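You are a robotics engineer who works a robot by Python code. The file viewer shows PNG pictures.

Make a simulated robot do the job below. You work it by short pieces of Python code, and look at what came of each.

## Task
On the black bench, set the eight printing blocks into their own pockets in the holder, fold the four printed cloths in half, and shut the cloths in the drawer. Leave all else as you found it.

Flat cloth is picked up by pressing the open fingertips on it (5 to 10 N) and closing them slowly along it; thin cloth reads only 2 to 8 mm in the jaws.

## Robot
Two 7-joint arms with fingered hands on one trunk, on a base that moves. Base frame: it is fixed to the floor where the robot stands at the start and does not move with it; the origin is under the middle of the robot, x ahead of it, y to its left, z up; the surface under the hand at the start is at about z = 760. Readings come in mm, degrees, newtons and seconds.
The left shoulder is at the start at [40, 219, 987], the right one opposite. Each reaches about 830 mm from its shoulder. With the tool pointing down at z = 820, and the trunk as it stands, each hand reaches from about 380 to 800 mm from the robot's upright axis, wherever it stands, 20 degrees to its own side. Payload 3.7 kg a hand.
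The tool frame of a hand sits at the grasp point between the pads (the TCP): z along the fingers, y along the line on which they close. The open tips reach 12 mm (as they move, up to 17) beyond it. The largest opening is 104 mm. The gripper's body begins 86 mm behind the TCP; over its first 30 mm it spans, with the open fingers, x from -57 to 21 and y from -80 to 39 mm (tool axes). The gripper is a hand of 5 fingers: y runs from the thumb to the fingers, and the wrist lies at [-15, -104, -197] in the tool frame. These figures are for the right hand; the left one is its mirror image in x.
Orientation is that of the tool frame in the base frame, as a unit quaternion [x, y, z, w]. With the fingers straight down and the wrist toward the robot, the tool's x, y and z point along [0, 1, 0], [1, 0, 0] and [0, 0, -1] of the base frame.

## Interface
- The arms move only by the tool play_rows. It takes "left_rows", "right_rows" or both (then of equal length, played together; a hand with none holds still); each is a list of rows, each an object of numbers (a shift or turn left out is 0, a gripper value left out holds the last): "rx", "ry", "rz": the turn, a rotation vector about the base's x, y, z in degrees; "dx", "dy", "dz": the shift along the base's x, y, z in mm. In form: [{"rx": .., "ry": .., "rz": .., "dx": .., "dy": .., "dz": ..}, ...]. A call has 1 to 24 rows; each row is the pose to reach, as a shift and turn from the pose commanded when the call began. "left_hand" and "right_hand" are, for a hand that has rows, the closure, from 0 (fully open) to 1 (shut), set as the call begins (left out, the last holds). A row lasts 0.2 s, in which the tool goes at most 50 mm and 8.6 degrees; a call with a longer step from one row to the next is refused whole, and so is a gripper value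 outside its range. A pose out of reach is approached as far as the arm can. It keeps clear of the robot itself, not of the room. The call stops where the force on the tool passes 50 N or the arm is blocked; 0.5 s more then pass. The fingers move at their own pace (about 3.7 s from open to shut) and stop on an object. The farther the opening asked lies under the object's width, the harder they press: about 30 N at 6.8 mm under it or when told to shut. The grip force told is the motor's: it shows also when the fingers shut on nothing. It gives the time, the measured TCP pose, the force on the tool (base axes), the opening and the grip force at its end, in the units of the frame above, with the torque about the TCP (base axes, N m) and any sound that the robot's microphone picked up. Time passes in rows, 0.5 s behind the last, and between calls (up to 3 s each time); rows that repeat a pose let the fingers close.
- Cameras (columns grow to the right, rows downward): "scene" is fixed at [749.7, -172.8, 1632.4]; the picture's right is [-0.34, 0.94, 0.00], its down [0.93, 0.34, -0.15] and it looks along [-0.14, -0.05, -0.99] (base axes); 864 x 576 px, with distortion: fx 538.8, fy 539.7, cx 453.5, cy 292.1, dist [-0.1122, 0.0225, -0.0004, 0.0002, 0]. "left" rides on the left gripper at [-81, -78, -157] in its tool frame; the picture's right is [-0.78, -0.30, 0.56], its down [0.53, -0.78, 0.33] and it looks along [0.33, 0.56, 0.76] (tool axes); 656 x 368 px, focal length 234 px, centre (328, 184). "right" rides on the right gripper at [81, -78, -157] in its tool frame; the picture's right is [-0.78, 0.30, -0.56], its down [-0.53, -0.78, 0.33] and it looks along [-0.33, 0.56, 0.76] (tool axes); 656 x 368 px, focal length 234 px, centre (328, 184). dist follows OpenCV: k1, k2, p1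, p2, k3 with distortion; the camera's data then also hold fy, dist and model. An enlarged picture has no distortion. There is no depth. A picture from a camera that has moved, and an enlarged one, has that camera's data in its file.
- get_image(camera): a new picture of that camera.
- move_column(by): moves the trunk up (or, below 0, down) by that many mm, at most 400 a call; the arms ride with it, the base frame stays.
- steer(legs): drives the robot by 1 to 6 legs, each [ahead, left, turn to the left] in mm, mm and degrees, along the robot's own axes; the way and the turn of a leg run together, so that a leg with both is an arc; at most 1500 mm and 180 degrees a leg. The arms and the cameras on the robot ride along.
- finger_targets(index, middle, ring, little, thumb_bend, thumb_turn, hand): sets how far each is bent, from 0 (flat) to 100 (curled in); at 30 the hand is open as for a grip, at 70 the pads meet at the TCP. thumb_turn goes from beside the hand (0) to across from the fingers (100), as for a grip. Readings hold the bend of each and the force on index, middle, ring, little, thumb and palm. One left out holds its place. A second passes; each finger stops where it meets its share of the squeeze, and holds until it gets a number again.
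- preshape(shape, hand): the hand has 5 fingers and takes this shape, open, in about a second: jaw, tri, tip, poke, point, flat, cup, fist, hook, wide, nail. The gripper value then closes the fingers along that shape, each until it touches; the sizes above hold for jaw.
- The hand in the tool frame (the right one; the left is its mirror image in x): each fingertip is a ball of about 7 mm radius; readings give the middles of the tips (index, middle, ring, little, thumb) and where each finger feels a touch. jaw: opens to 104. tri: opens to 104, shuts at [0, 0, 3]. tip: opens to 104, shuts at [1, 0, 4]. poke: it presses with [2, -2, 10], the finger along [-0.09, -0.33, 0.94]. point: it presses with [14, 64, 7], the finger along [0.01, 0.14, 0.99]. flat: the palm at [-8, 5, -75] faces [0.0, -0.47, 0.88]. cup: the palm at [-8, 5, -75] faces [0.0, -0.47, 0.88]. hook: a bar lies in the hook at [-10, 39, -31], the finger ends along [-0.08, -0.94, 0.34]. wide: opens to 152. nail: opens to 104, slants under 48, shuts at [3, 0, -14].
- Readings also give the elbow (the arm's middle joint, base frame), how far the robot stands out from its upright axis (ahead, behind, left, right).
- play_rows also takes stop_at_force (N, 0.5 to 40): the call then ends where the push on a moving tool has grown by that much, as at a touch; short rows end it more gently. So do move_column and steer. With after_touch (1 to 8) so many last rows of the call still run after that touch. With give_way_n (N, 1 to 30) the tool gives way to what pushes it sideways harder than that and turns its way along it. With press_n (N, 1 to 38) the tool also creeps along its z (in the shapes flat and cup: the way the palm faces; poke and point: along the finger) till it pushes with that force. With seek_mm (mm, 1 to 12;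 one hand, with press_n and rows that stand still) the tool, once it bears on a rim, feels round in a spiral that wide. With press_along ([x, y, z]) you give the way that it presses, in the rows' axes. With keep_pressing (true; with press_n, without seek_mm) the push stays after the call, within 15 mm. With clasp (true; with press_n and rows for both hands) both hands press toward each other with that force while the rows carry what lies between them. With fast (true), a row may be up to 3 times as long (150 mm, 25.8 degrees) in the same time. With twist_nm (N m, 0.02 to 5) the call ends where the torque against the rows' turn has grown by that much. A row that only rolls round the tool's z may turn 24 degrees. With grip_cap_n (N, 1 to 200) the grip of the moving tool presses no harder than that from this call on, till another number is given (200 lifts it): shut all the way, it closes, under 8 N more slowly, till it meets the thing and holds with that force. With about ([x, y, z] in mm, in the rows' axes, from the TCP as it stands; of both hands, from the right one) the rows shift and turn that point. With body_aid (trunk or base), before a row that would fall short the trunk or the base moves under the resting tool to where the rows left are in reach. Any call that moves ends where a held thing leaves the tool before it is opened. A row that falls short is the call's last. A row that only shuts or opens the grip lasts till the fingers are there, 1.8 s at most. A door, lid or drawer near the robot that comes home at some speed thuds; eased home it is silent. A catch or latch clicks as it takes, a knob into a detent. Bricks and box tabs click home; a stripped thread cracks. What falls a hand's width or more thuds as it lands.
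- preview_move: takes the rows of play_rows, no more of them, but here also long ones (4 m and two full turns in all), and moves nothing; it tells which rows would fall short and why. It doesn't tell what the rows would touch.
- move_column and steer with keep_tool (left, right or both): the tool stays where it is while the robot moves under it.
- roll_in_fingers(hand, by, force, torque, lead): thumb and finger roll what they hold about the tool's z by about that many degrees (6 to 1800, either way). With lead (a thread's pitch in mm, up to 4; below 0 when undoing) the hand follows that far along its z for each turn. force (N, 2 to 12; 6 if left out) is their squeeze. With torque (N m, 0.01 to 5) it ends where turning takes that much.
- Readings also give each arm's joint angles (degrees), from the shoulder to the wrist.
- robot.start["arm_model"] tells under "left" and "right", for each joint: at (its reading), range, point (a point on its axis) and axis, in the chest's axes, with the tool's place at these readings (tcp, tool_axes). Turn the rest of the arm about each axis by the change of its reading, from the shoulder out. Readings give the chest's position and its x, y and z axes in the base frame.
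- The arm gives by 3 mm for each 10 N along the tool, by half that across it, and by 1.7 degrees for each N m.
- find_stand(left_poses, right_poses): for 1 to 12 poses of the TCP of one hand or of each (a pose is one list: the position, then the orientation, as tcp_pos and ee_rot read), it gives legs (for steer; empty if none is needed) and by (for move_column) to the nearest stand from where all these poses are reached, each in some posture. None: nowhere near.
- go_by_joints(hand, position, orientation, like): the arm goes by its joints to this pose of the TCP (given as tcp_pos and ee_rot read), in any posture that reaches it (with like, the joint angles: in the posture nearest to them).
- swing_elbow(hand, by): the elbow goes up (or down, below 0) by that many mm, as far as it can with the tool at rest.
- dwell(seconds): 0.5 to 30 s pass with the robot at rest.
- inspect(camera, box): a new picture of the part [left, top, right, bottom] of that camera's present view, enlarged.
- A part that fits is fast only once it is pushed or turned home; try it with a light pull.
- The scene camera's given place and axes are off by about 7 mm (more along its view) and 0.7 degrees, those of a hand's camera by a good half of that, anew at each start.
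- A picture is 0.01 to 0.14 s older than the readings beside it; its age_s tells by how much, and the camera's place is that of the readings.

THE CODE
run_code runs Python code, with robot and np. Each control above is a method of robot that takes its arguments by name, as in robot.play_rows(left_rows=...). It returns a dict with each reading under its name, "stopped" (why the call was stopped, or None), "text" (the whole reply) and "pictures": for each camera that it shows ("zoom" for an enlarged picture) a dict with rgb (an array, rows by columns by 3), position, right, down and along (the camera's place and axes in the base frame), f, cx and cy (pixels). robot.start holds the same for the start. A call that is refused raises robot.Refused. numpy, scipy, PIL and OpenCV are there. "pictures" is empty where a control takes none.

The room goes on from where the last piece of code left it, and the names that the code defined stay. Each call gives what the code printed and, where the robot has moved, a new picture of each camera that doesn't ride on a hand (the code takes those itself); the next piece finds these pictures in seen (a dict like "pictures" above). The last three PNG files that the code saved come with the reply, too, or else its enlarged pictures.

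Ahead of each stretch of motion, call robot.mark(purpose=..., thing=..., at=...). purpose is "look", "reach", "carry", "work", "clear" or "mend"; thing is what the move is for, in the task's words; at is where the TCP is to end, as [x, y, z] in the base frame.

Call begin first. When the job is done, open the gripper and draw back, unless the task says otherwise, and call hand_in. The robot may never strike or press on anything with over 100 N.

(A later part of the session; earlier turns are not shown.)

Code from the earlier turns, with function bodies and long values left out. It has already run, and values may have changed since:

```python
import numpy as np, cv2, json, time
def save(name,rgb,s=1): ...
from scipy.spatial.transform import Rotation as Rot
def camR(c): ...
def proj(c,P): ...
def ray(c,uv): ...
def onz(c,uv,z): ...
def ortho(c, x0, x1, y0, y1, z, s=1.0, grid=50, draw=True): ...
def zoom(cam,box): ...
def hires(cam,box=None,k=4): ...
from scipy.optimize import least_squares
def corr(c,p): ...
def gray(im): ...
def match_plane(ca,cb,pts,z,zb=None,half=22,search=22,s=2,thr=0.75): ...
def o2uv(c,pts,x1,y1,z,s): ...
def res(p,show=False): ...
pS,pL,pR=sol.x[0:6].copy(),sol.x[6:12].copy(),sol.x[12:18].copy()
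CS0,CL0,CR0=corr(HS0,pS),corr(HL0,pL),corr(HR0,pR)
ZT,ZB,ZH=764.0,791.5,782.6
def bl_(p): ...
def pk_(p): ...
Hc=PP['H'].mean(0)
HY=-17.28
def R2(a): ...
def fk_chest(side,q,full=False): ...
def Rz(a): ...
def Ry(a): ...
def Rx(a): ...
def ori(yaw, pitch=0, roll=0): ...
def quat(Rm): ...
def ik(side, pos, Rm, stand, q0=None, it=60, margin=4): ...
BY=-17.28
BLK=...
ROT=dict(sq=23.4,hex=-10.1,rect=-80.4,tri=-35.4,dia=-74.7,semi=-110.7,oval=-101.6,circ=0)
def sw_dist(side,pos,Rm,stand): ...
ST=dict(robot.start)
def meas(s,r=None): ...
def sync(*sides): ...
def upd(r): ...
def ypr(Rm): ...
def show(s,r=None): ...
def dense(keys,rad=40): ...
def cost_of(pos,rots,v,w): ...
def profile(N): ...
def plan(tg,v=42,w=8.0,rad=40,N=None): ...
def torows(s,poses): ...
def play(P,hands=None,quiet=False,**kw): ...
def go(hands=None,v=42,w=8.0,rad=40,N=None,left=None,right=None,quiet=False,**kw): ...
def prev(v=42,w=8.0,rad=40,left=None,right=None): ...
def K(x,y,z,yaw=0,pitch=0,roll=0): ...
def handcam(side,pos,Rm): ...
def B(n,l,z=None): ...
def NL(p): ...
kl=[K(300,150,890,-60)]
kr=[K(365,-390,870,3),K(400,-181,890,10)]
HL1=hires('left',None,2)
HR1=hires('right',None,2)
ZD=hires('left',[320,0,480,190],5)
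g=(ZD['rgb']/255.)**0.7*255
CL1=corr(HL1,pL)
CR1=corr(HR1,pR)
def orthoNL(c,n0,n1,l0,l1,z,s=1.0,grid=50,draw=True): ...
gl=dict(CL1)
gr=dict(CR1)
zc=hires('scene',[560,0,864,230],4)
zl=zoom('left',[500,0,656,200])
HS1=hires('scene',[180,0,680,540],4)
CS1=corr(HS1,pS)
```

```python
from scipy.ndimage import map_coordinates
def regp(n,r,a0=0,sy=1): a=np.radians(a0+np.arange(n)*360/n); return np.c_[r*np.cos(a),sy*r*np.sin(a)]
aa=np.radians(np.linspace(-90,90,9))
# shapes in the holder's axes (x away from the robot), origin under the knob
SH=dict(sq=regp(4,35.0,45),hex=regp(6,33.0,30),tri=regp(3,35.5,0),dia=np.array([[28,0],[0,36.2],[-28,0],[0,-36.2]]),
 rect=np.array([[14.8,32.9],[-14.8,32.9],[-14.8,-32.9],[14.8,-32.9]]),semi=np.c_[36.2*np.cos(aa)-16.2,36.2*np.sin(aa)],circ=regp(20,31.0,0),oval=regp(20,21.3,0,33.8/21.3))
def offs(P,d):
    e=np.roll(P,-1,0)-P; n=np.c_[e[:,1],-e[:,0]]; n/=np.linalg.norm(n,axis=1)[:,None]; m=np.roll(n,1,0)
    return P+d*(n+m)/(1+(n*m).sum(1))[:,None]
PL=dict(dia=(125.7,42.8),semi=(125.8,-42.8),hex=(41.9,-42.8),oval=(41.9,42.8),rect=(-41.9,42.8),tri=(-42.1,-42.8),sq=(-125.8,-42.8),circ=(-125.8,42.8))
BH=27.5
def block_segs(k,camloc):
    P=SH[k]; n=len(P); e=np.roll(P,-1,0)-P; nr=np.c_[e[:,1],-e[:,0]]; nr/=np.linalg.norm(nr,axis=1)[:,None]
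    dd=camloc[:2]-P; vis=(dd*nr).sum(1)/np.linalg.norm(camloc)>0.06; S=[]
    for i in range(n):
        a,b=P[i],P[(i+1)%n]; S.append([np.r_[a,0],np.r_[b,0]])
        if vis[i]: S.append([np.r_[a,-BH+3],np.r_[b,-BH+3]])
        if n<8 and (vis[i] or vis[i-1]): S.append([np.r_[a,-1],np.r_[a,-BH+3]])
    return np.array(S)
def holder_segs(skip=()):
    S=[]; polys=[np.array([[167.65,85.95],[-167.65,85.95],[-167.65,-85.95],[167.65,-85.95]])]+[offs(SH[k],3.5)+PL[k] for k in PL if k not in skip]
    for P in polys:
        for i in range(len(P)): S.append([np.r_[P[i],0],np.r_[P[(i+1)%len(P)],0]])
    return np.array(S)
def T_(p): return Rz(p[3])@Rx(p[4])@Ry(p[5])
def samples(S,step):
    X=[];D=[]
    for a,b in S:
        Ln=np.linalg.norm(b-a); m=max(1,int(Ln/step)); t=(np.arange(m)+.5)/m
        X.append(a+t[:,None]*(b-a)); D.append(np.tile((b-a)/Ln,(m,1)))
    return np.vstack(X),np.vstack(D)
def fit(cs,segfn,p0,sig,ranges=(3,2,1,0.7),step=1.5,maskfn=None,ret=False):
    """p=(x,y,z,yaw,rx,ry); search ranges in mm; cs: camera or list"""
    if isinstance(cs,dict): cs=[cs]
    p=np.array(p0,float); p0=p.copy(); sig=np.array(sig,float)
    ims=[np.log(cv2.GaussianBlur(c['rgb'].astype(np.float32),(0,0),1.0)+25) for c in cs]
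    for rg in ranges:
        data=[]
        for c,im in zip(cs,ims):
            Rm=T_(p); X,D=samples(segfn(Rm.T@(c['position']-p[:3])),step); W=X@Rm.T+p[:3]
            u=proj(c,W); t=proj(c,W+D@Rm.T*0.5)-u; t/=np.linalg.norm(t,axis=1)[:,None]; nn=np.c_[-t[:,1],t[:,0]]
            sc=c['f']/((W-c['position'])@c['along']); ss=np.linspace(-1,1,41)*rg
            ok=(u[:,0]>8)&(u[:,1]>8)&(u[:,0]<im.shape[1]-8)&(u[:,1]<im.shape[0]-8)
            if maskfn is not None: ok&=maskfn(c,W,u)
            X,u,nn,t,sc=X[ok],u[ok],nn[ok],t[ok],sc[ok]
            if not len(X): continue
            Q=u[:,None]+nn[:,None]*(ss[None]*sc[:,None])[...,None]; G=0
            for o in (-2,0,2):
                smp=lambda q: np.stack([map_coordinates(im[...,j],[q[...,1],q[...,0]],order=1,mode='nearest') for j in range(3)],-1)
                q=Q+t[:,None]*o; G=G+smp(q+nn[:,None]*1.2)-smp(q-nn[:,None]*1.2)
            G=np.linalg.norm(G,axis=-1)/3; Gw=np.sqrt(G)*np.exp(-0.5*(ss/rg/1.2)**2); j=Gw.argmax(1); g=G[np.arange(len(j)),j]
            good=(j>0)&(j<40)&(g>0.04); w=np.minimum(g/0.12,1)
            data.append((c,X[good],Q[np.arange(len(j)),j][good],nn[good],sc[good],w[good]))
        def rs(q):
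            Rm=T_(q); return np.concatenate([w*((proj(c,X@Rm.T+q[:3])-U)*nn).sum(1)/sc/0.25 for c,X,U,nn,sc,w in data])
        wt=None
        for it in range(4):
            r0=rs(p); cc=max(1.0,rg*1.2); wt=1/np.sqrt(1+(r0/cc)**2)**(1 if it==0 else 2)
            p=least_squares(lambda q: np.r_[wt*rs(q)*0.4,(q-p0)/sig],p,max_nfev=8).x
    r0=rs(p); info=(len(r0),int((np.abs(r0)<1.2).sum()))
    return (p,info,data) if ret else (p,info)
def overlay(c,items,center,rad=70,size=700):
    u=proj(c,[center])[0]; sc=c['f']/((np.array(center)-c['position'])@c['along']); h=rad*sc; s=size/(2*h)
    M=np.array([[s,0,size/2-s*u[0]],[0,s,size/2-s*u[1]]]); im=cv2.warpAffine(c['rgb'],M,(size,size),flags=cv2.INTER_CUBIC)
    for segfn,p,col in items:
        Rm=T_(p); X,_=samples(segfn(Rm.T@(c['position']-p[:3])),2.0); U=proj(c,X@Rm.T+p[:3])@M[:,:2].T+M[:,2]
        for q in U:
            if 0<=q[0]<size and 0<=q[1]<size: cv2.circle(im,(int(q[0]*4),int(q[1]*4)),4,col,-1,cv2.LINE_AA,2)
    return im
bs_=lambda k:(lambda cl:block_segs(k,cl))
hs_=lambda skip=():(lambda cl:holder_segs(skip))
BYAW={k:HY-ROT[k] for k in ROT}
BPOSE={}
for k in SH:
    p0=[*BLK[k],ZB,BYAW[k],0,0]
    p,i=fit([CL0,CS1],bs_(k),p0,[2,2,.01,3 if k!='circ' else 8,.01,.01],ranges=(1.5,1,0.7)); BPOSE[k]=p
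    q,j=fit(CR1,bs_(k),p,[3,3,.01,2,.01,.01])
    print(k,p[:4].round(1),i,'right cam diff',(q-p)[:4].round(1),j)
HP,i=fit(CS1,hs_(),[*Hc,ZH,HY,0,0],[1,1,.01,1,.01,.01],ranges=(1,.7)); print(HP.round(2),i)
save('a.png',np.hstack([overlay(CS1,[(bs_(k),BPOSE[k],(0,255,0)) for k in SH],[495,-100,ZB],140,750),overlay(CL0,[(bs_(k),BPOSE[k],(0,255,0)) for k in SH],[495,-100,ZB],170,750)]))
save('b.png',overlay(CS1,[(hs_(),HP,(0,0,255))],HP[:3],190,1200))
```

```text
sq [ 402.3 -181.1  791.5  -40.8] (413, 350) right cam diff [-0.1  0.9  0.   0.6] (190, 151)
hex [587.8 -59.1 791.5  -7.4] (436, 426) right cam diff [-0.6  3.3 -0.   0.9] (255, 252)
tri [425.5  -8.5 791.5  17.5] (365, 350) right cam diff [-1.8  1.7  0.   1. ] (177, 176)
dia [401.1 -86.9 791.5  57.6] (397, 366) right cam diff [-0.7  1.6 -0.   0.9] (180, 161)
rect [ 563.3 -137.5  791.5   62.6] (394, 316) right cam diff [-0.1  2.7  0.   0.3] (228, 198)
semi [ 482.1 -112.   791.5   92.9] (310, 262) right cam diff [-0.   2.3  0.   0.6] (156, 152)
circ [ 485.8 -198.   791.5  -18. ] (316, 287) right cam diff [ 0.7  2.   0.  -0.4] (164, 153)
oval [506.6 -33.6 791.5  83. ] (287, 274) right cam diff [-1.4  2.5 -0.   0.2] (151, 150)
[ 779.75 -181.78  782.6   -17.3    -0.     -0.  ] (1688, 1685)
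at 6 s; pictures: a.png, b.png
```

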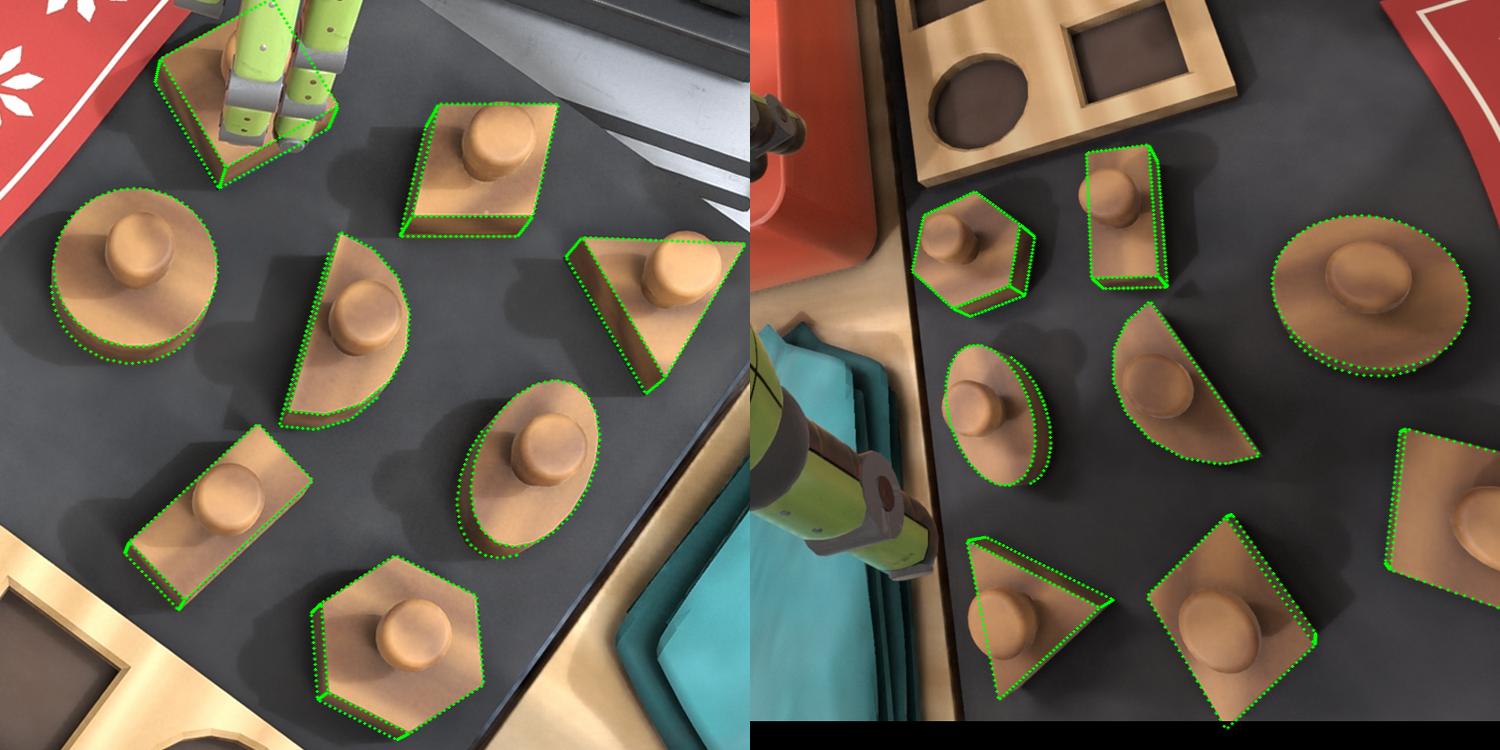

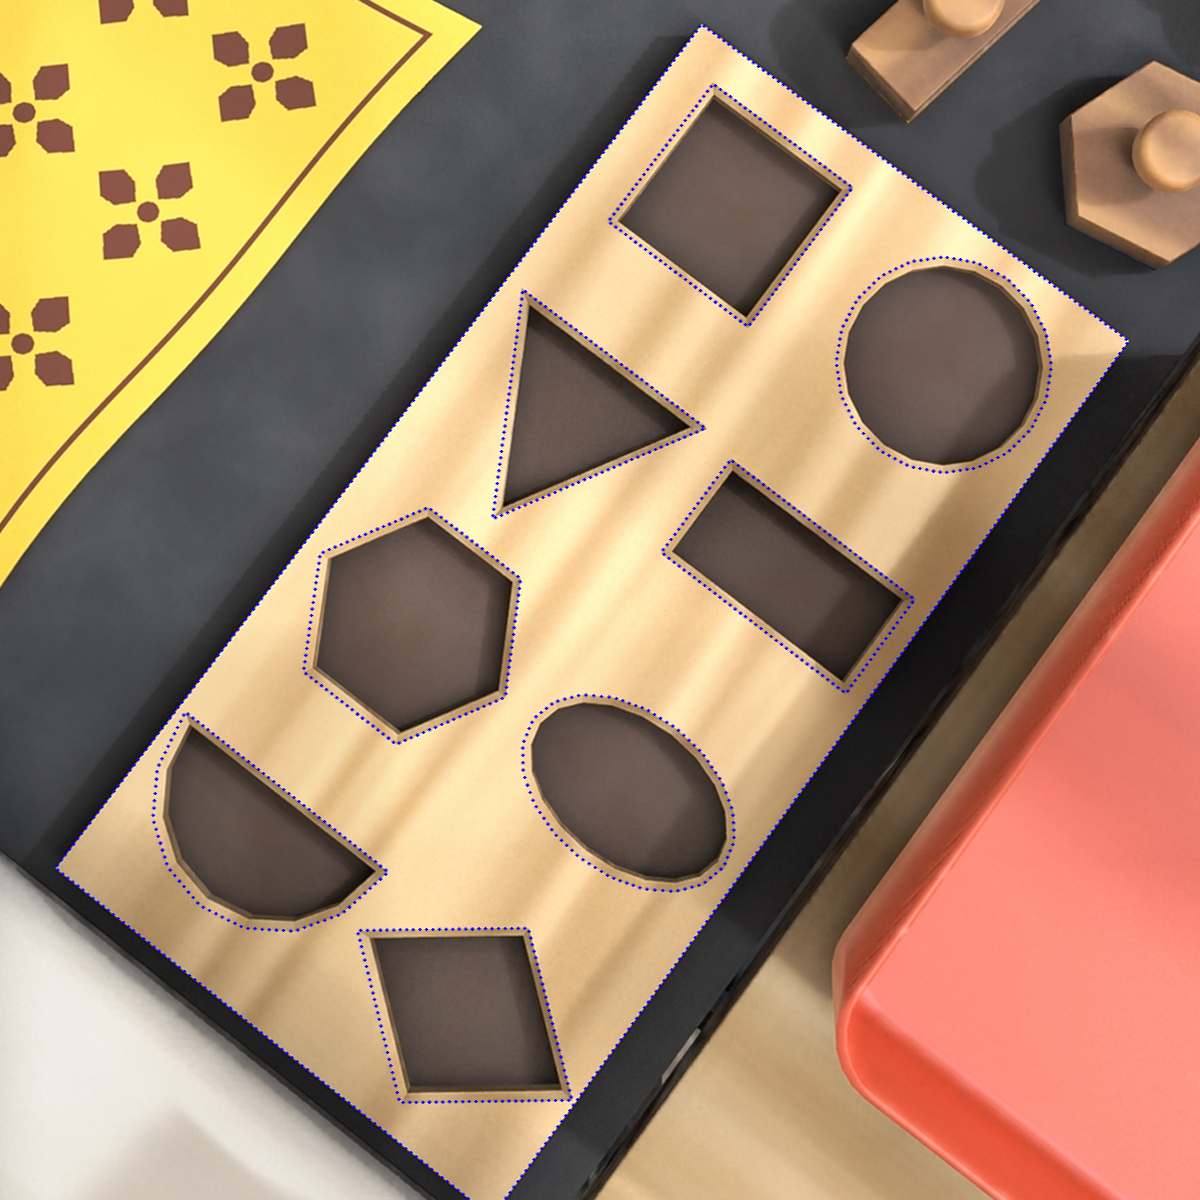

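```python
def hc(side='right',center=None,rad=75,k=4,full=False):
    """corrected, enlarged hand picture round a point"""
    p=pR if side=='right' else pL
    if full: return corr(hires(side,None,k),p)
    c=handcam(side,*meas(side)); u=proj(c,[center])[0]; h=rad*234/((np.array(center)-c['position'])@c['along'])*1.3
    return corr(hires(side,[max(0,u[0]-h),max(0,u[1]-h),min(656,u[0]+h),min(368,u[1]+h)],k),p)
robot.mark(purpose='reach',thing='square printing block',at=[402,-180,811])
r=go(right=[K(402.2,-180.2,811,10)],hands={'right':0.5},v=14)
print(ST['right_fingertips'])
c=hc('right',[402,-181,795],70,3)
q,j=fit(c,bs_('sq'),BPOSE['sq'],[3,3,3,2,.3,.3]); print(q.round(1),j)
im=overlay(c,[(bs_('sq'),q,(0,255,0))],[402,-181,800],70,800)
save('a.png',im)
```

```text
right t 8.4 p [ 401.4 -179.7  812.8] ypr [10.  -0.1 -0.1] F [-0.1, -0.2, 0.1] T [0.04, -0.01, 0.01] w 50.7 gf 0.1 ff [0.1, 0.1, 0.0, 0.1, 0.1, 0.0] q [73, 60, -65, 137, 58, -87, 63] el [211, -483, 943]  
[[8.9, 32.9, 3.3], [-9.3, 32.5, 3.3], [-24.7, -7.5, -55.6], [-37.0, -7.4, -61.4], [-0.8, -33.9, 2.8]]
[ 4.011e+02 -1.787e+02  7.948e+02 -4.010e+01 -0.000e+00 -2.000e-01] (173, 137)
at 8 s; pictures: scene, a.png
```

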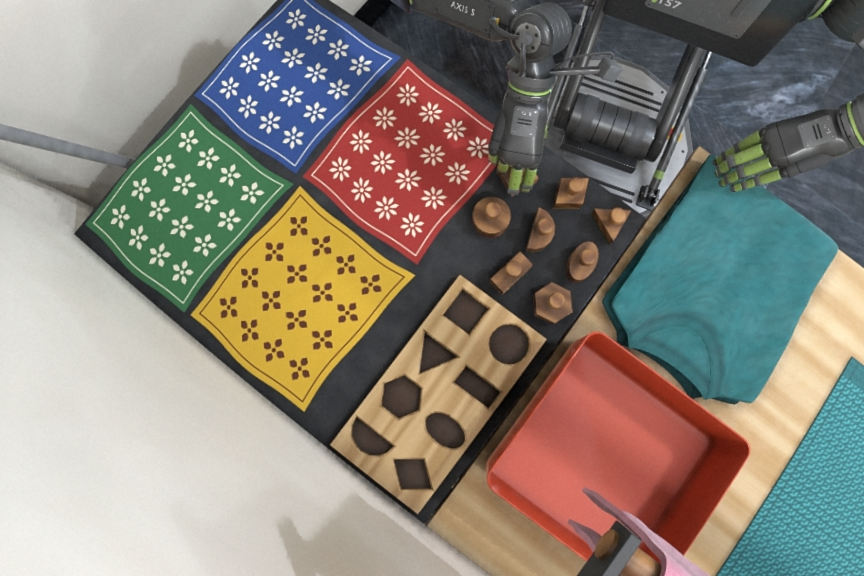

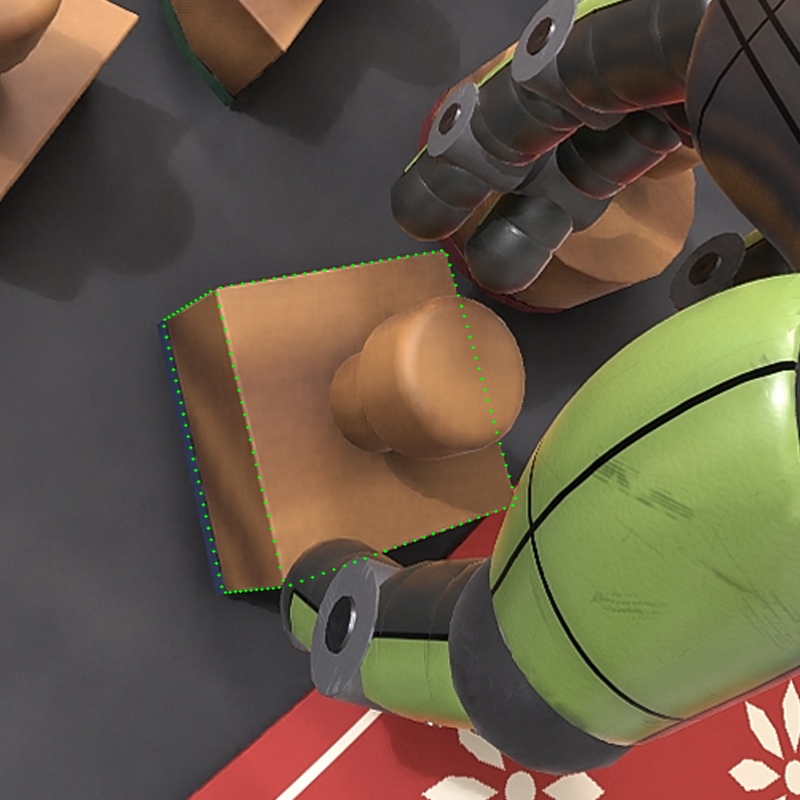

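```python
def tips(side,r=None):
    p,Rm=meas(side,r); return np.array((r or ST)[side+'_fingertips'])@Rm.T+p
def sphere_pts(c,P,rad=7,n=40):
    d=P-c['position']; d/=np.linalg.norm(d); a=np.cross(d,[0,0,1.]); a/=np.linalg.norm(a); b=np.cross(d,a); t=np.linspace(0,2*np.pi,n)[:,None]
    return P+rad*(np.cos(t)*a+np.sin(t)*b)
def drawpts(c,sets,center,rad=70,size=700):
    u=proj(c,[center])[0]; sc=c['f']/((np.array(center)-c['position'])@c['along']); h=rad*sc; s=size/(2*h)
    M=np.array([[s,0,size/2-s*u[0]],[0,s,size/2-s*u[1]]]); im=cv2.warpAffine(c['rgb'],M,(size,size),flags=cv2.INTER_CUBIC)
    for cc,X,col in sets:
        for q in proj(cc,X)@M[:,:2].T+M[:,2]:
            if 0<=q[0]<size and 0<=q[1]<size: cv2.circle(im,(int(q[0]*4),int(q[1]*4)),5,col,-1,cv2.LINE_AA,2)
    return im
raw=hires('right',[200,120,420,368],4); c=corr(raw,pR)
tp=tips('right'); sets=[]
for i in (0,1,4):
    sets.append((c,sphere_pts(c,tp[i]),(0,255,0))); sets.append((raw,sphere_pts(raw,tp[i]),(255,0,0)))
for h,rr in ((0,8.5),(14,12.3),(25,12.3),(28,9.5)):
    sets.append((c,np.c_[regp(40,rr)+q[:2],np.full(40,q[2]+h)],(0,200,255)))
save('a.png',drawpts(c,sets,[402,-181,805],55,1000))
print(tp.round(1))
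```

```text
[[ 432.3 -165.2  809.4]
 [ 435.  -183.2  809.5]
 [ 398.4 -205.2  868.4]
 [ 400.6 -217.3  874.3]
 [ 368.1 -186.4  810.1]]
at 8 s; pictures: a.png
```

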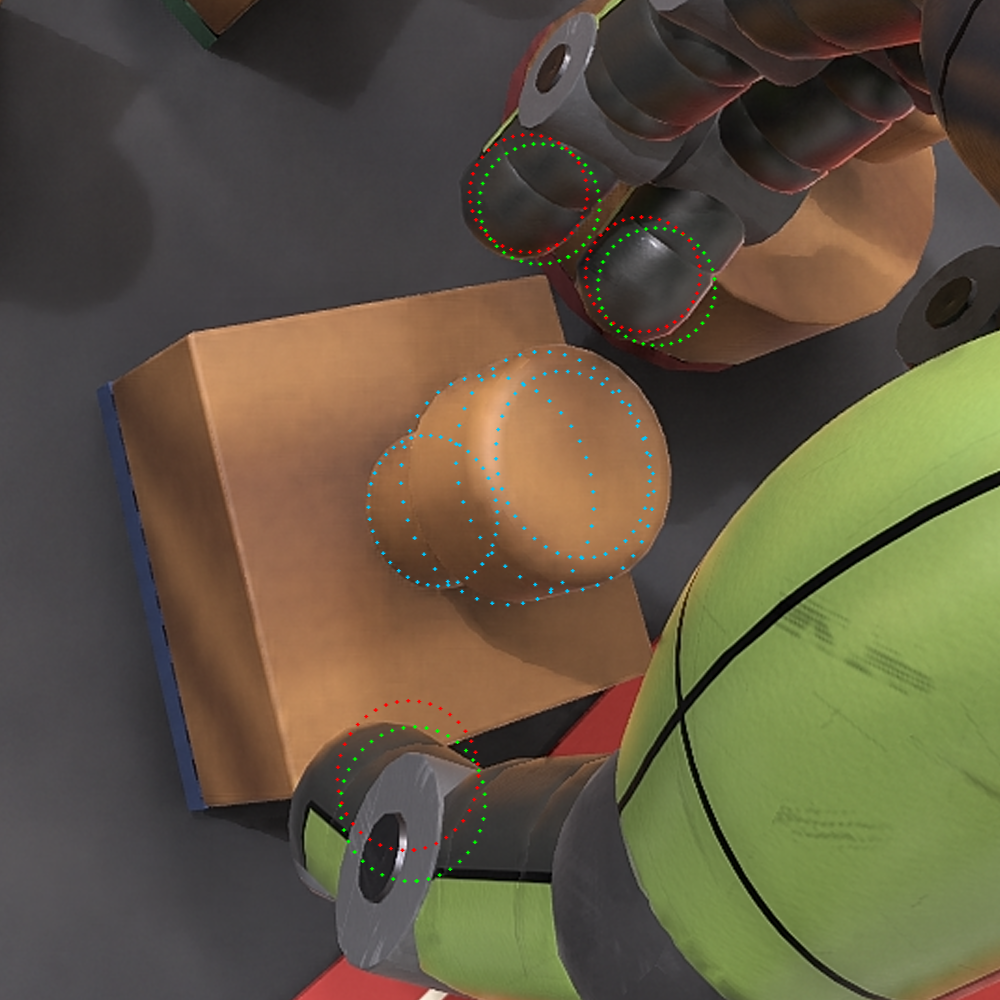

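```python
r=play({'right':[K(401.6,-178.7,819,10)]*5},hands={'right':1.0},grip_cap_n=15)
print(r['text'])
raw=hires('right',[200,120,420,368],4); c=corr(raw,pR)
q2,j=fit(c,bs_('sq'),q,[3,3,3,3,3,3]); print(q2.round(1),j)
tp=tips('right'); sets=[]
for i in (0,1,4):
    sets.append((raw,sphere_pts(raw,tp[i]),(255,0,0)))
save('a.png',np.hstack([drawpts(c,sets,[402,-181,805],55,700),overlay(c,[(bs_('sq'),q2,(0,255,0))],[402,-181,805],55,700)]))
```

```text
right t 9.9 p [ 400.5 -178.2  820.2] ypr [10.  -0.1 -0.1] F [0.3, 0.1, 0.0] T [0.04, 0.0, 0.02] w 19.6 gf 0.0 ff [0.5, 0.0, 0.0, 0.0, 0.1, 0.0] q [74, 59, -64, 137, 60, -88, 63] el [214, -482, 946]  
clock: 9.9
left_tcp_pos: [299.7, 151.4, 890.6]
left_ee_rot: [0.966, 0.26, 0.001, 0.0]
left_wrist_force: [0.3, -0.4, 0.0]
left_mean force: [0.24, -0.28, -0.06]
left_wrist_torque: [0.05, 0.05, -0.02]
left_grip_width: 103.7
left_gripper_force: 0.1
left_shape: jaw
left_bend: [30.0, 30.0, 30.0, 30.0, 30.0, 97.0]
left_finger forces: [0.0, 0.0, 0.0, 0.0, 0.0, 0.1]
left_fingertips: [[-5.8, 57.9, 2.8], [10.4, 58.8, 4.0], [28.0, 60.6, 0.4], [43.0, 57.7, -18.4], [0.2, -58.8, 2.1]]
left_joint angles: [90.8, 70.1, -63.3, 140.6, -76.9, 70.8, -165.8]
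left_elbow: [165.2, 511.0, 997.0]
right_tcp_pos: [400.5, -178.2, 820.2]
right_ee_rot: [0.643, 0.766, -0.001, 0.0]
right_wrist_force: [0.3, 0.1, 0.0]
right_mean force: [0.08, -0.07, 0.06]
right_wrist_torque: [0.04, 0.0, 0.02]
right_grip_width: 19.6
right_gripper_force: 0.0
right_shape: tri
right_bend: [64.0, 59.0, 95.0, 96.0, 63.0, 100.0]
right_finger forces: [0.5, 0.0, 0.0, 0.0, 0.1, 0.0]
right_fingertips: [[9.6, 13.7, 4.6], [-8.5, 21.3, 3.9], [-24.7, -7.5, -55.6], [-37.0, -7.4, -61.4], [0.4, -17.3, 2.3]]
right_touch: [[3.8, 8.9, 4.7], -, -, -, -]
right_joint angles: [74.4, 59.1, -64.5, 136.9, 59.8, -87.9, 62.9]
right_elbow: [213.9, -482.0, 945.9]
right joints allow a turn about the tool's z of: [130.0, -230.0]
trunk travel left (down, up): [-223.0, 248.0]
robot x, y, heading: [1.4, 1.7, -0.2]
stands out: [460.0, 430.0, 580.0, 550.0]
chest position: [0.3, 0.1, 985.2]
chest axes: [[1.0, 0.0, -0.0004], [0.0, 1.0, -0.0001], [0.0004, 0.0001, 1.0]]
[ 3.991e+02 -1.791e+02  7.950e+02 -4.130e+01 -6.000e-01 -1.900e+00] (161, 151)
at 10 s; pictures: scene, a.png
```

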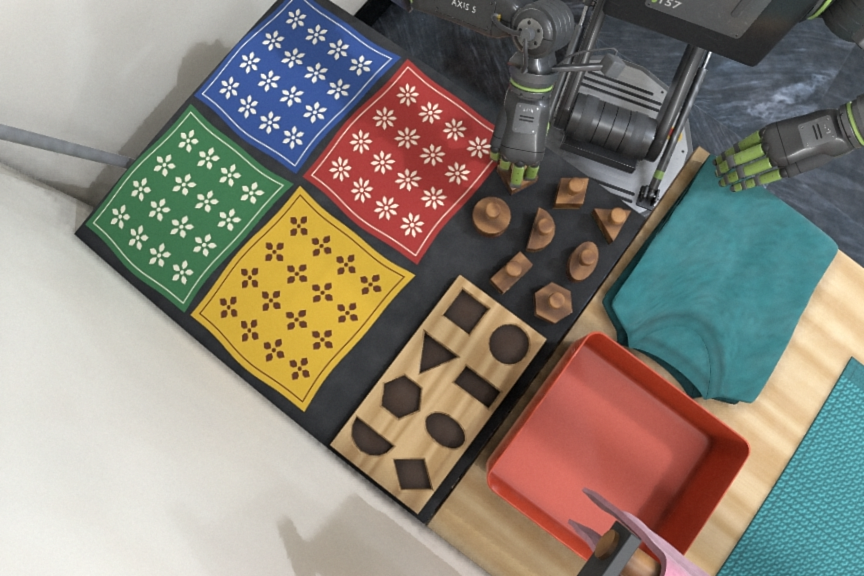

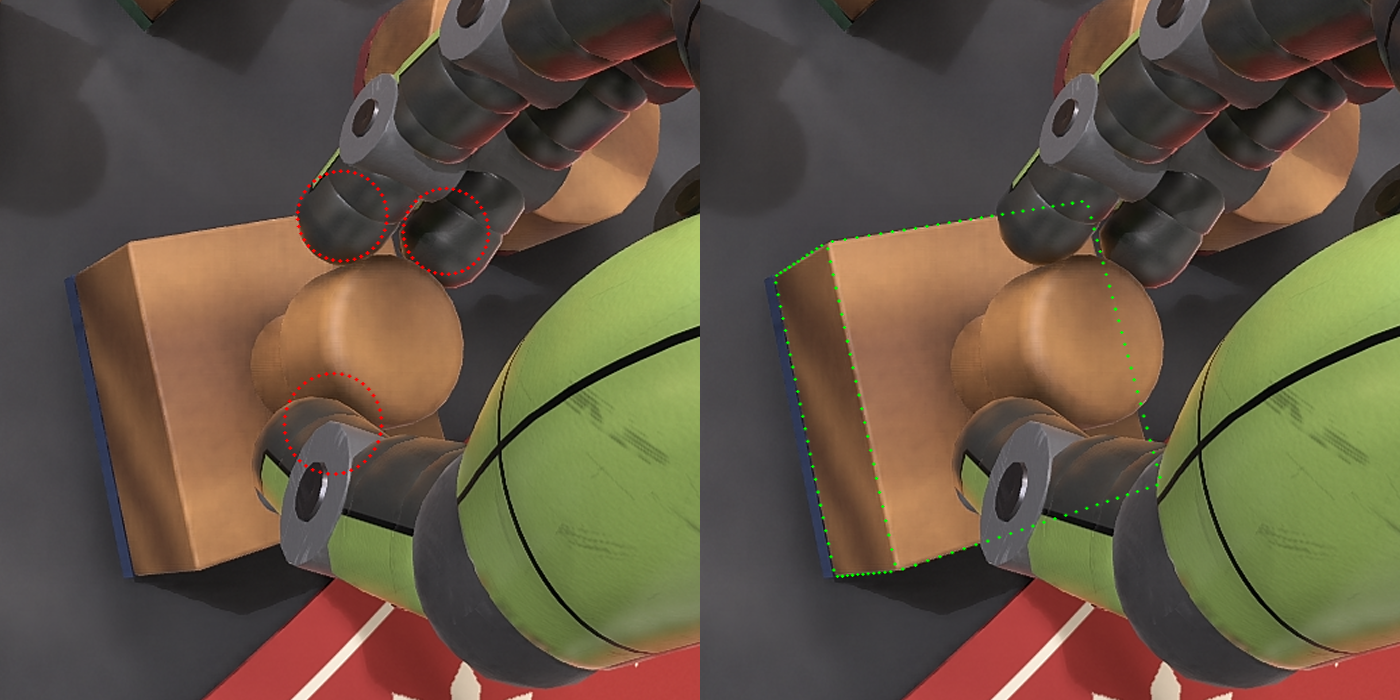

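```python
r=upd(robot.dwell(seconds=0.6)); show('right'); print(r['right_fingertips'],r.get('right_touch'),r['right_bend'])
raw=hires('right',[200,120,420,368],4); c=corr(raw,pR)
q2,j=fit(c,bs_('sq'),q2,[3,3,3,3,3,3]); print(q2.round(1),j)
save('a.png',overlay(c,[(bs_('sq'),q2,(0,255,0))],[402,-181,805],55,700))
```

```text
right t 10.5 p [ 400.8 -178.2  820.3] ypr [10.  -0.1 -0.1] F [-0.2, 0.0, -0.1] T [0.02, -0.04, 0.0] w 17.1 gf 10.6 ff [1.6, 3.1, 0.0, 0.0, 4.0, 0.0] q [74, 59, -64, 137, 60, -88, 63] el [215, -482, 946]  
[[7.9, 8.8, 2.8], [-9.0, 19.7, 3.0], [-25.1, -7.6, -57.7], [-35.9, -7.2, -64.4], [0.0, -11.5, 2.3]] [[3.1, 7.4, 4.0], [-8.0, 15.5, 4.5], None, None, [-1.8, -7.2, 2.8]] [70.0, 60.0, 97.0, 98.0, 64.0, 100.0]
[ 4.000e+02 -1.811e+02  7.963e+02 -4.050e+01 -3.000e-01  4.000e-01] (160, 149)
at 10 s; pictures: scene, a.png
```

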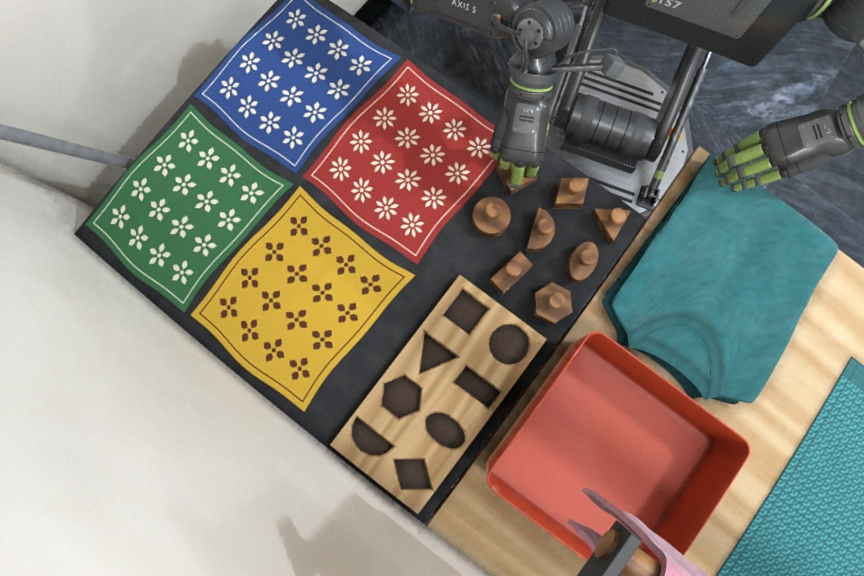

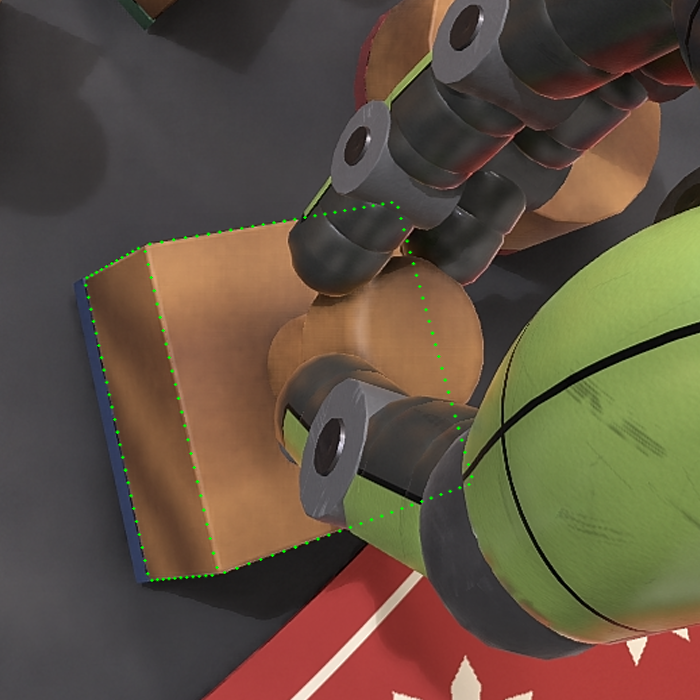

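```python
def world_segs(keys,skip=(),holder=True):
    def f(cl):
        S=[holder_segs(skip)@T_(HP).T+HP[:3]] if holder else []
        for k in keys:
            p=BPOSE[k]; Rm=T_(p); S.append(block_segs(k,Rm.T@(cl+WC-p[:3]))@Rm.T+p[:3])
        return np.concatenate(S)-WC
    return f
WC=np.array([480,-130,790.])
HR2=hires('right',None,3); TP2=tips('right'); M2=meas('right')
others=[k for k in SH if k!='sq']
for nm,cc in (('R1',HR1),('R2',HR2)):
    c=corr(cc,pR)
    p,i=fit(c,world_segs(others),[*(WC+[-1,2,2]),.5,0,0],[5,5,5,1,1,1],ranges=(4,3,2,1,.7)); 
    cw=T_(p).T@(c['position']-p[:3])+WC
    print(nm,(p[:3]-WC).round(2),p[3:].round(2),i,'cam in world',cw.round(2),'told',cc['position'],(cw-cc['position']).round(2))
    save(nm+'.png',overlay(c,[(world_segs(others),p,(0,255,0))],[480,-130,800],190,1000))
```

```text
R1 [-0.7   2.29  0.63] [ 0.51 -0.3  -0.  ] (2967, 2835) cam in world [ 313.73 -115.84 1043.96] told [ 308.9 -112.8 1047.3] [ 4.83 -3.04 -3.34]
R2 [-0.52  2.92  0.49] [ 0.54 -0.26 -0.01] (2841, 2548) cam in world [ 314.6  -114.39  973.91] told [ 309.9 -111.3  977.1] [ 4.7  -3.09 -3.19]
at 10 s; pictures: R1.png, R2.png
```

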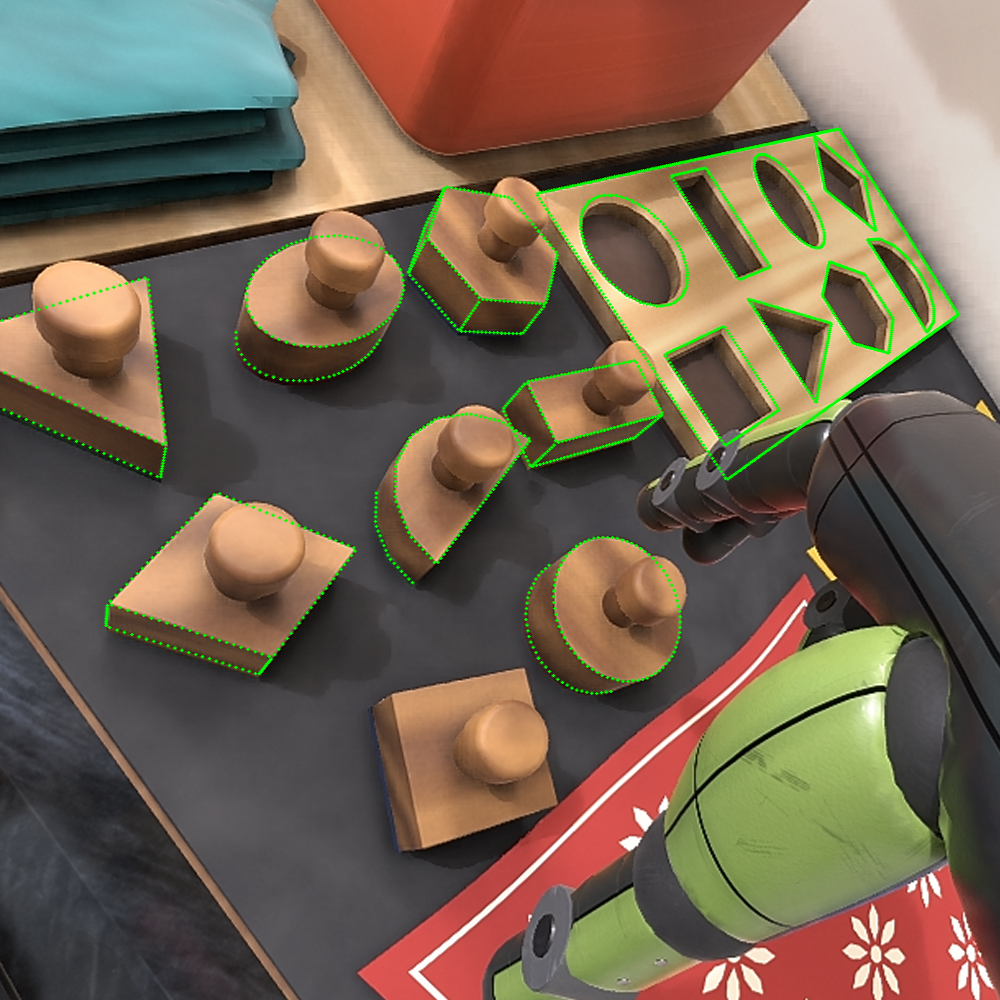

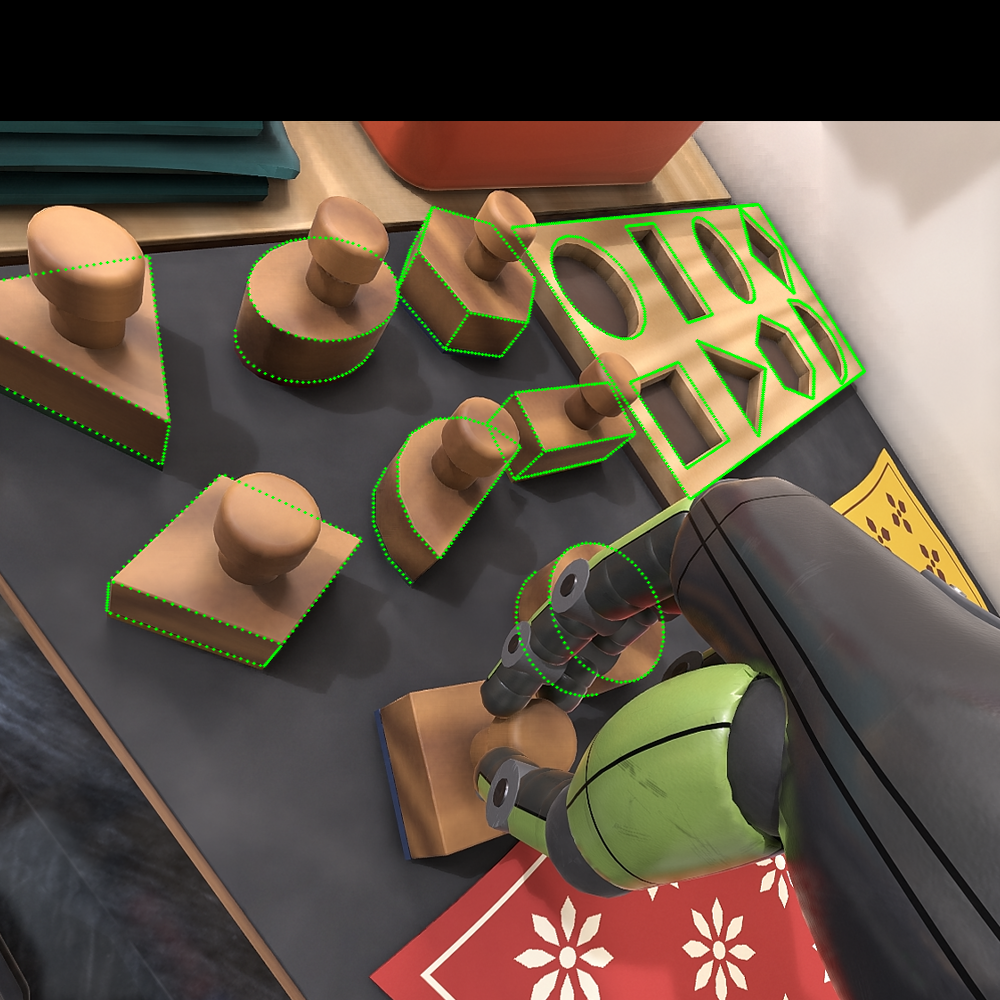

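```python
def toworld(c,p):
    Rm=T_(p); o=dict(c); o['position']=Rm.T@(c['position']-p[:3])+WC
    for k in ('right','down','along'): o[k]=Rm.T@c[k]
    return o
HR2=hires('right',[30,0,420,368],5); c=corr(HR2,pR)
p,i=fit(c,world_segs(others),[*(WC+[-.5,2.9,.5]),.5,-.26,0],[5,5,5,1,1,1],ranges=(2,1,.7)); W2=toworld(c,p)
ims=[]
for k in ('tri','oval'):
    b=BPOSE[k]; sets=[(W2,np.c_[regp(50,rr)+b[:2],np.full(50,ZB+h)],col) for h,rr,col in ((0,8.5,(0,255,0)),(13,12.3,(0,200,255)),(24,12.3,(255,0,255)),(28,9.5,(0,0,255)))]
    ims.append(drawpts(W2,sets,[b[0],b[1],805],40,700))
save('a.png',np.hstack(ims))
q3,j=fit(W2,bs_('sq'),[402.3,-183,ZB,-40.8,0,0],[3,3,.01,3,.01,.01]); print(q3.round(1),j)
sets=[(W2,np.c_[regp(50,rr)+q3[:2],np.full(50,ZB+h)],col) for h,rr,col in ((0,8.5,(0,255,0)),(13,12.3,(0,200,255)),(24,12.3,(255,0,255)),(28,9.5,(0,0,255)))]
save('b.png',np.hstack([drawpts(W2,sets,[402,-181,805],45,700),overlay(W2,[(bs_('sq'),q3,(0,255,0))],[402,-181,805],50,700)]))
HS2=corr(hires('scene',[470,110,570,210],6),pS)
sets=[(HS2,sphere_pts(HS2,TP2[i]),(255,0,0)) for i in (0,1,4)]
save('c.png',drawpts(HS2,sets,[402,-181,815],60,700))
```

```text
[ 401.5 -183.8  791.5  -41.1    0.     0. ] (139, 101)
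at 10 s; pictures: a.png, b.png, c.png
```

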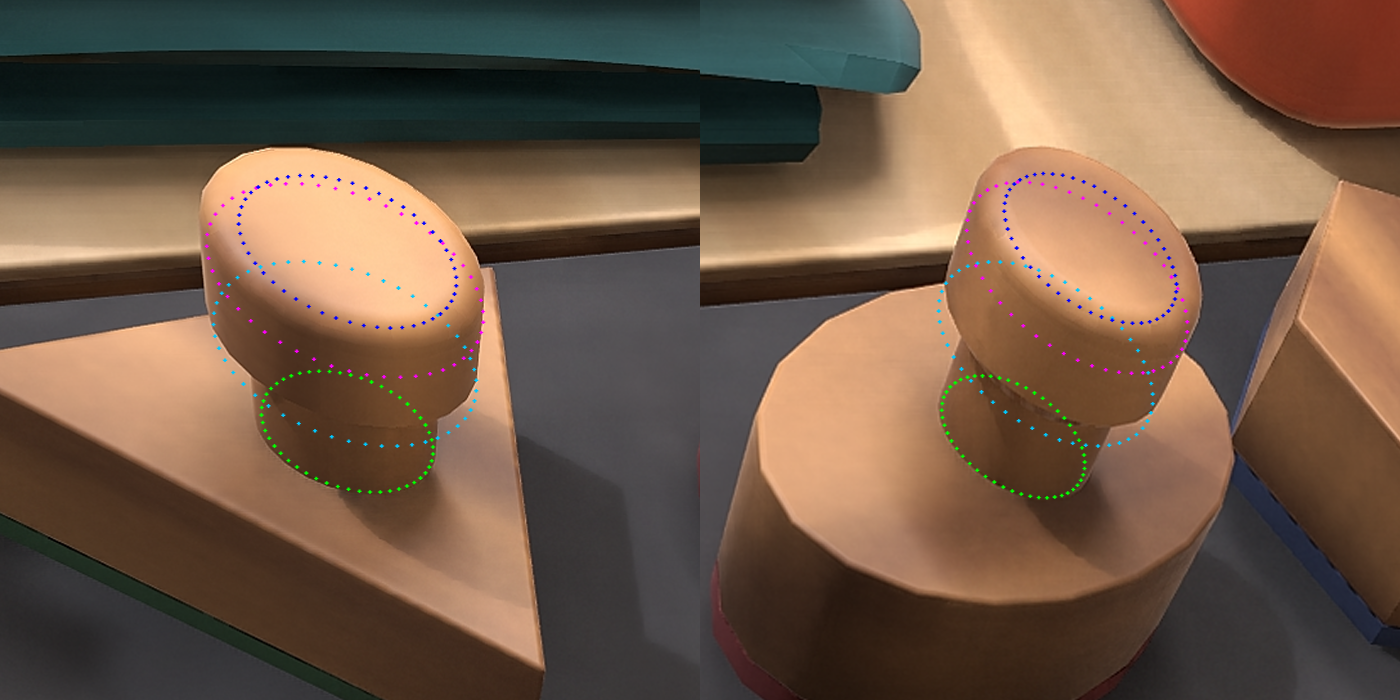

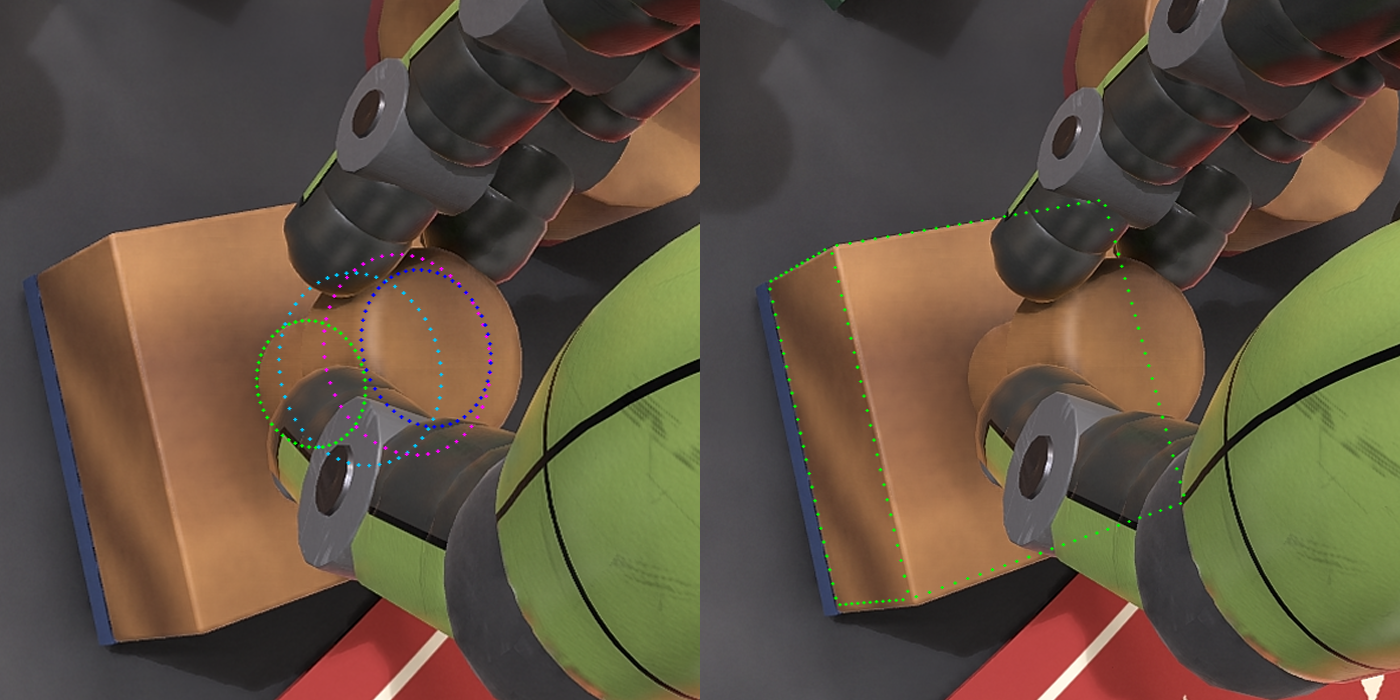

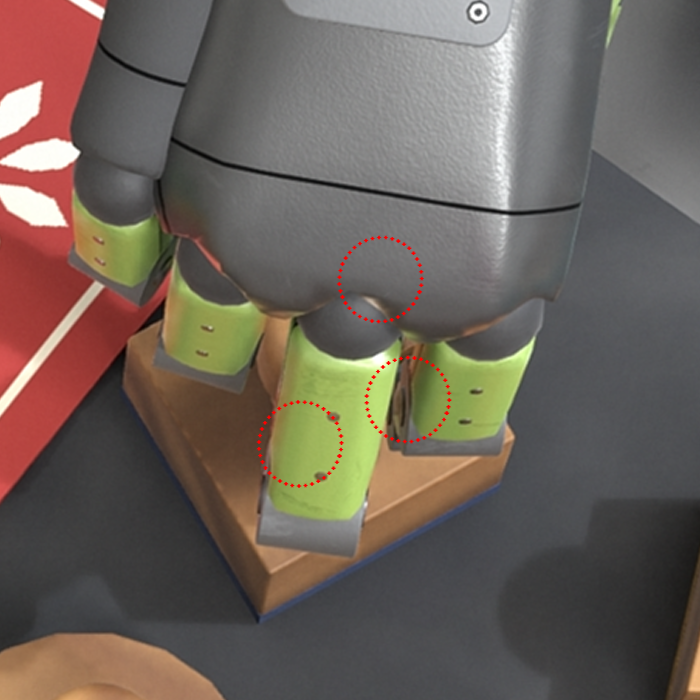

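```python
def pocket(k,H=None):
    H=HP if H is None else H
    return H[:3]+T_(H)@np.array([*PL[k],0])
def inhand(side,q,M=None):
    p,Rm=M or meas(side); return Rm.T@(q[:3]-p),Rm.T@T_(q)
def frompose(p,Rm): 
    a=Rot.from_matrix(Rm).as_euler('ZXY',degrees=True); return np.r_[p,a]
def hand_mask_init(c):
    # polygon (plain picture px) that the right hand covers while it holds a knob
    return np.array([(322,203),(340,165),(385,132),(440,130),(656,230),(656,368),(330,368),(300,300),(308,262),(345,262),(345,232)],float)
def measure(k,placed=(),side='right',name='a.png'):
    p,Rm=meas(side); t,Rb=INH
    q0=frompose(p+Rm@t,Rm@Rb)
    raw=hires(side,[120,40,420,368] if side=='right' else [236,40,536,368],4); c=corr(raw,pR if side=='right' else pL)
    q,j=fit(c,bs_(k),q0,[3,3,3,4,3,3],ranges=(4,3,2,1,.7))
    hull=cv2.convexHull(proj(c,np.vstack([np.c_[offs(SH[k],2),np.full(len(SH[k]),h)] for h in (0,-BH)])@T_(q).T+q[:3]).astype(np.float32))
    mk=lambda c_,W,u: np.array([cv2.pointPolygonTest(hull,(float(a),float(b)),False)<0 for a,b in u])
    def hsegs(cl):
        S=[holder_segs(placed)]
        return np.concatenate(S)
    h,i=fit(c,hsegs,HG,[5,5,4,1,.5,.5],ranges=(6,4,3,2,1,.7),maskfn=mk)
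    # block's bottom centre and yaw in the holder's axes
    Rh=T_(h); bot=Rh.T@(q[:3]+T_(q)@np.array([0,0,-BH])-h[:3])-np.array([*PL[k],0]); rel=Rot.from_matrix(Rh.T@T_(q)).as_euler('ZXY',degrees=True)
    print('block',q.round(1),j,'holder',h.round(1),i); print('bottom-pocket (holder axes)',bot.round(1),'yaw,tilt',rel.round(1))
    save(name,overlay(c,[(bs_(k),q,(0,255,0)),(hsegs,h,(0,0,255))],pocket(k,h)+[0,0,10],95,900))
    return q,h,bot,rel,c
INH=inhand('right',q2); HG=HP+np.array([-.5,2.9,.5,.5,0,0])
pk=pocket('sq'); yaw=10+(HY-BPOSE['sq'][3]); t=ori(yaw)@INH[0]
tx,ty=pk[0]-.5-t[0],pk[1]+2.9-t[1]
ks=[K(401.6,-178.7,892,10),K(tx-10,ty,892,yaw),K(tx,ty,846,yaw)]
prev(right=ks,rad=[22,35])
robot.mark(purpose='carry',thing='square printing block',at=[tx,ty,825])
r=go(right=ks,rad=[22,35],v=32)
q,h,bot,rel,c=measure('sq')
```

```text
10 rows: every row is in reach
right fingertips at the last pose, as now bent (base frame): [[648.0, -167.0, 844.0], [667.0, -175.0, 844.0], [652.0, -204.0, 905.0], [658.0, -213.0, 911.0], [635.0, -185.0, 845.0]]
right t 11.8 p [ 454.5 -177.4  892.7] ypr [15.4 -0.1 -0.1] F [-0.2, 0.3, 0.1] T [-0.04, -0.02, -0.01] w 0.0 gf 0.0 ff [0.0, 0.1, 0.0, 0.1, 0.0, 0.1] q [84, 53, -60, 122, 71, -89, 48] el [243, -463, 974] STOP stopped in row 5 (right hand): the held thing left the tool; the commanded pose is now the measured one
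block [ 4.531e+02 -1.806e+02  8.695e+02 -3.340e+01 -6.000e-01  1.000e+00] (88, 67) holder [ 7.759e+02 -1.757e+02  7.864e+02 -1.640e+01 -3.000e-01 -1.000e-01] (1265, 1183)
bottom-pocket (holder axes) [-182.8  -53.6   55.6] yaw,tilt [-16.9  -0.3   1.2]
at 12 s; pictures: scene, a.png
```

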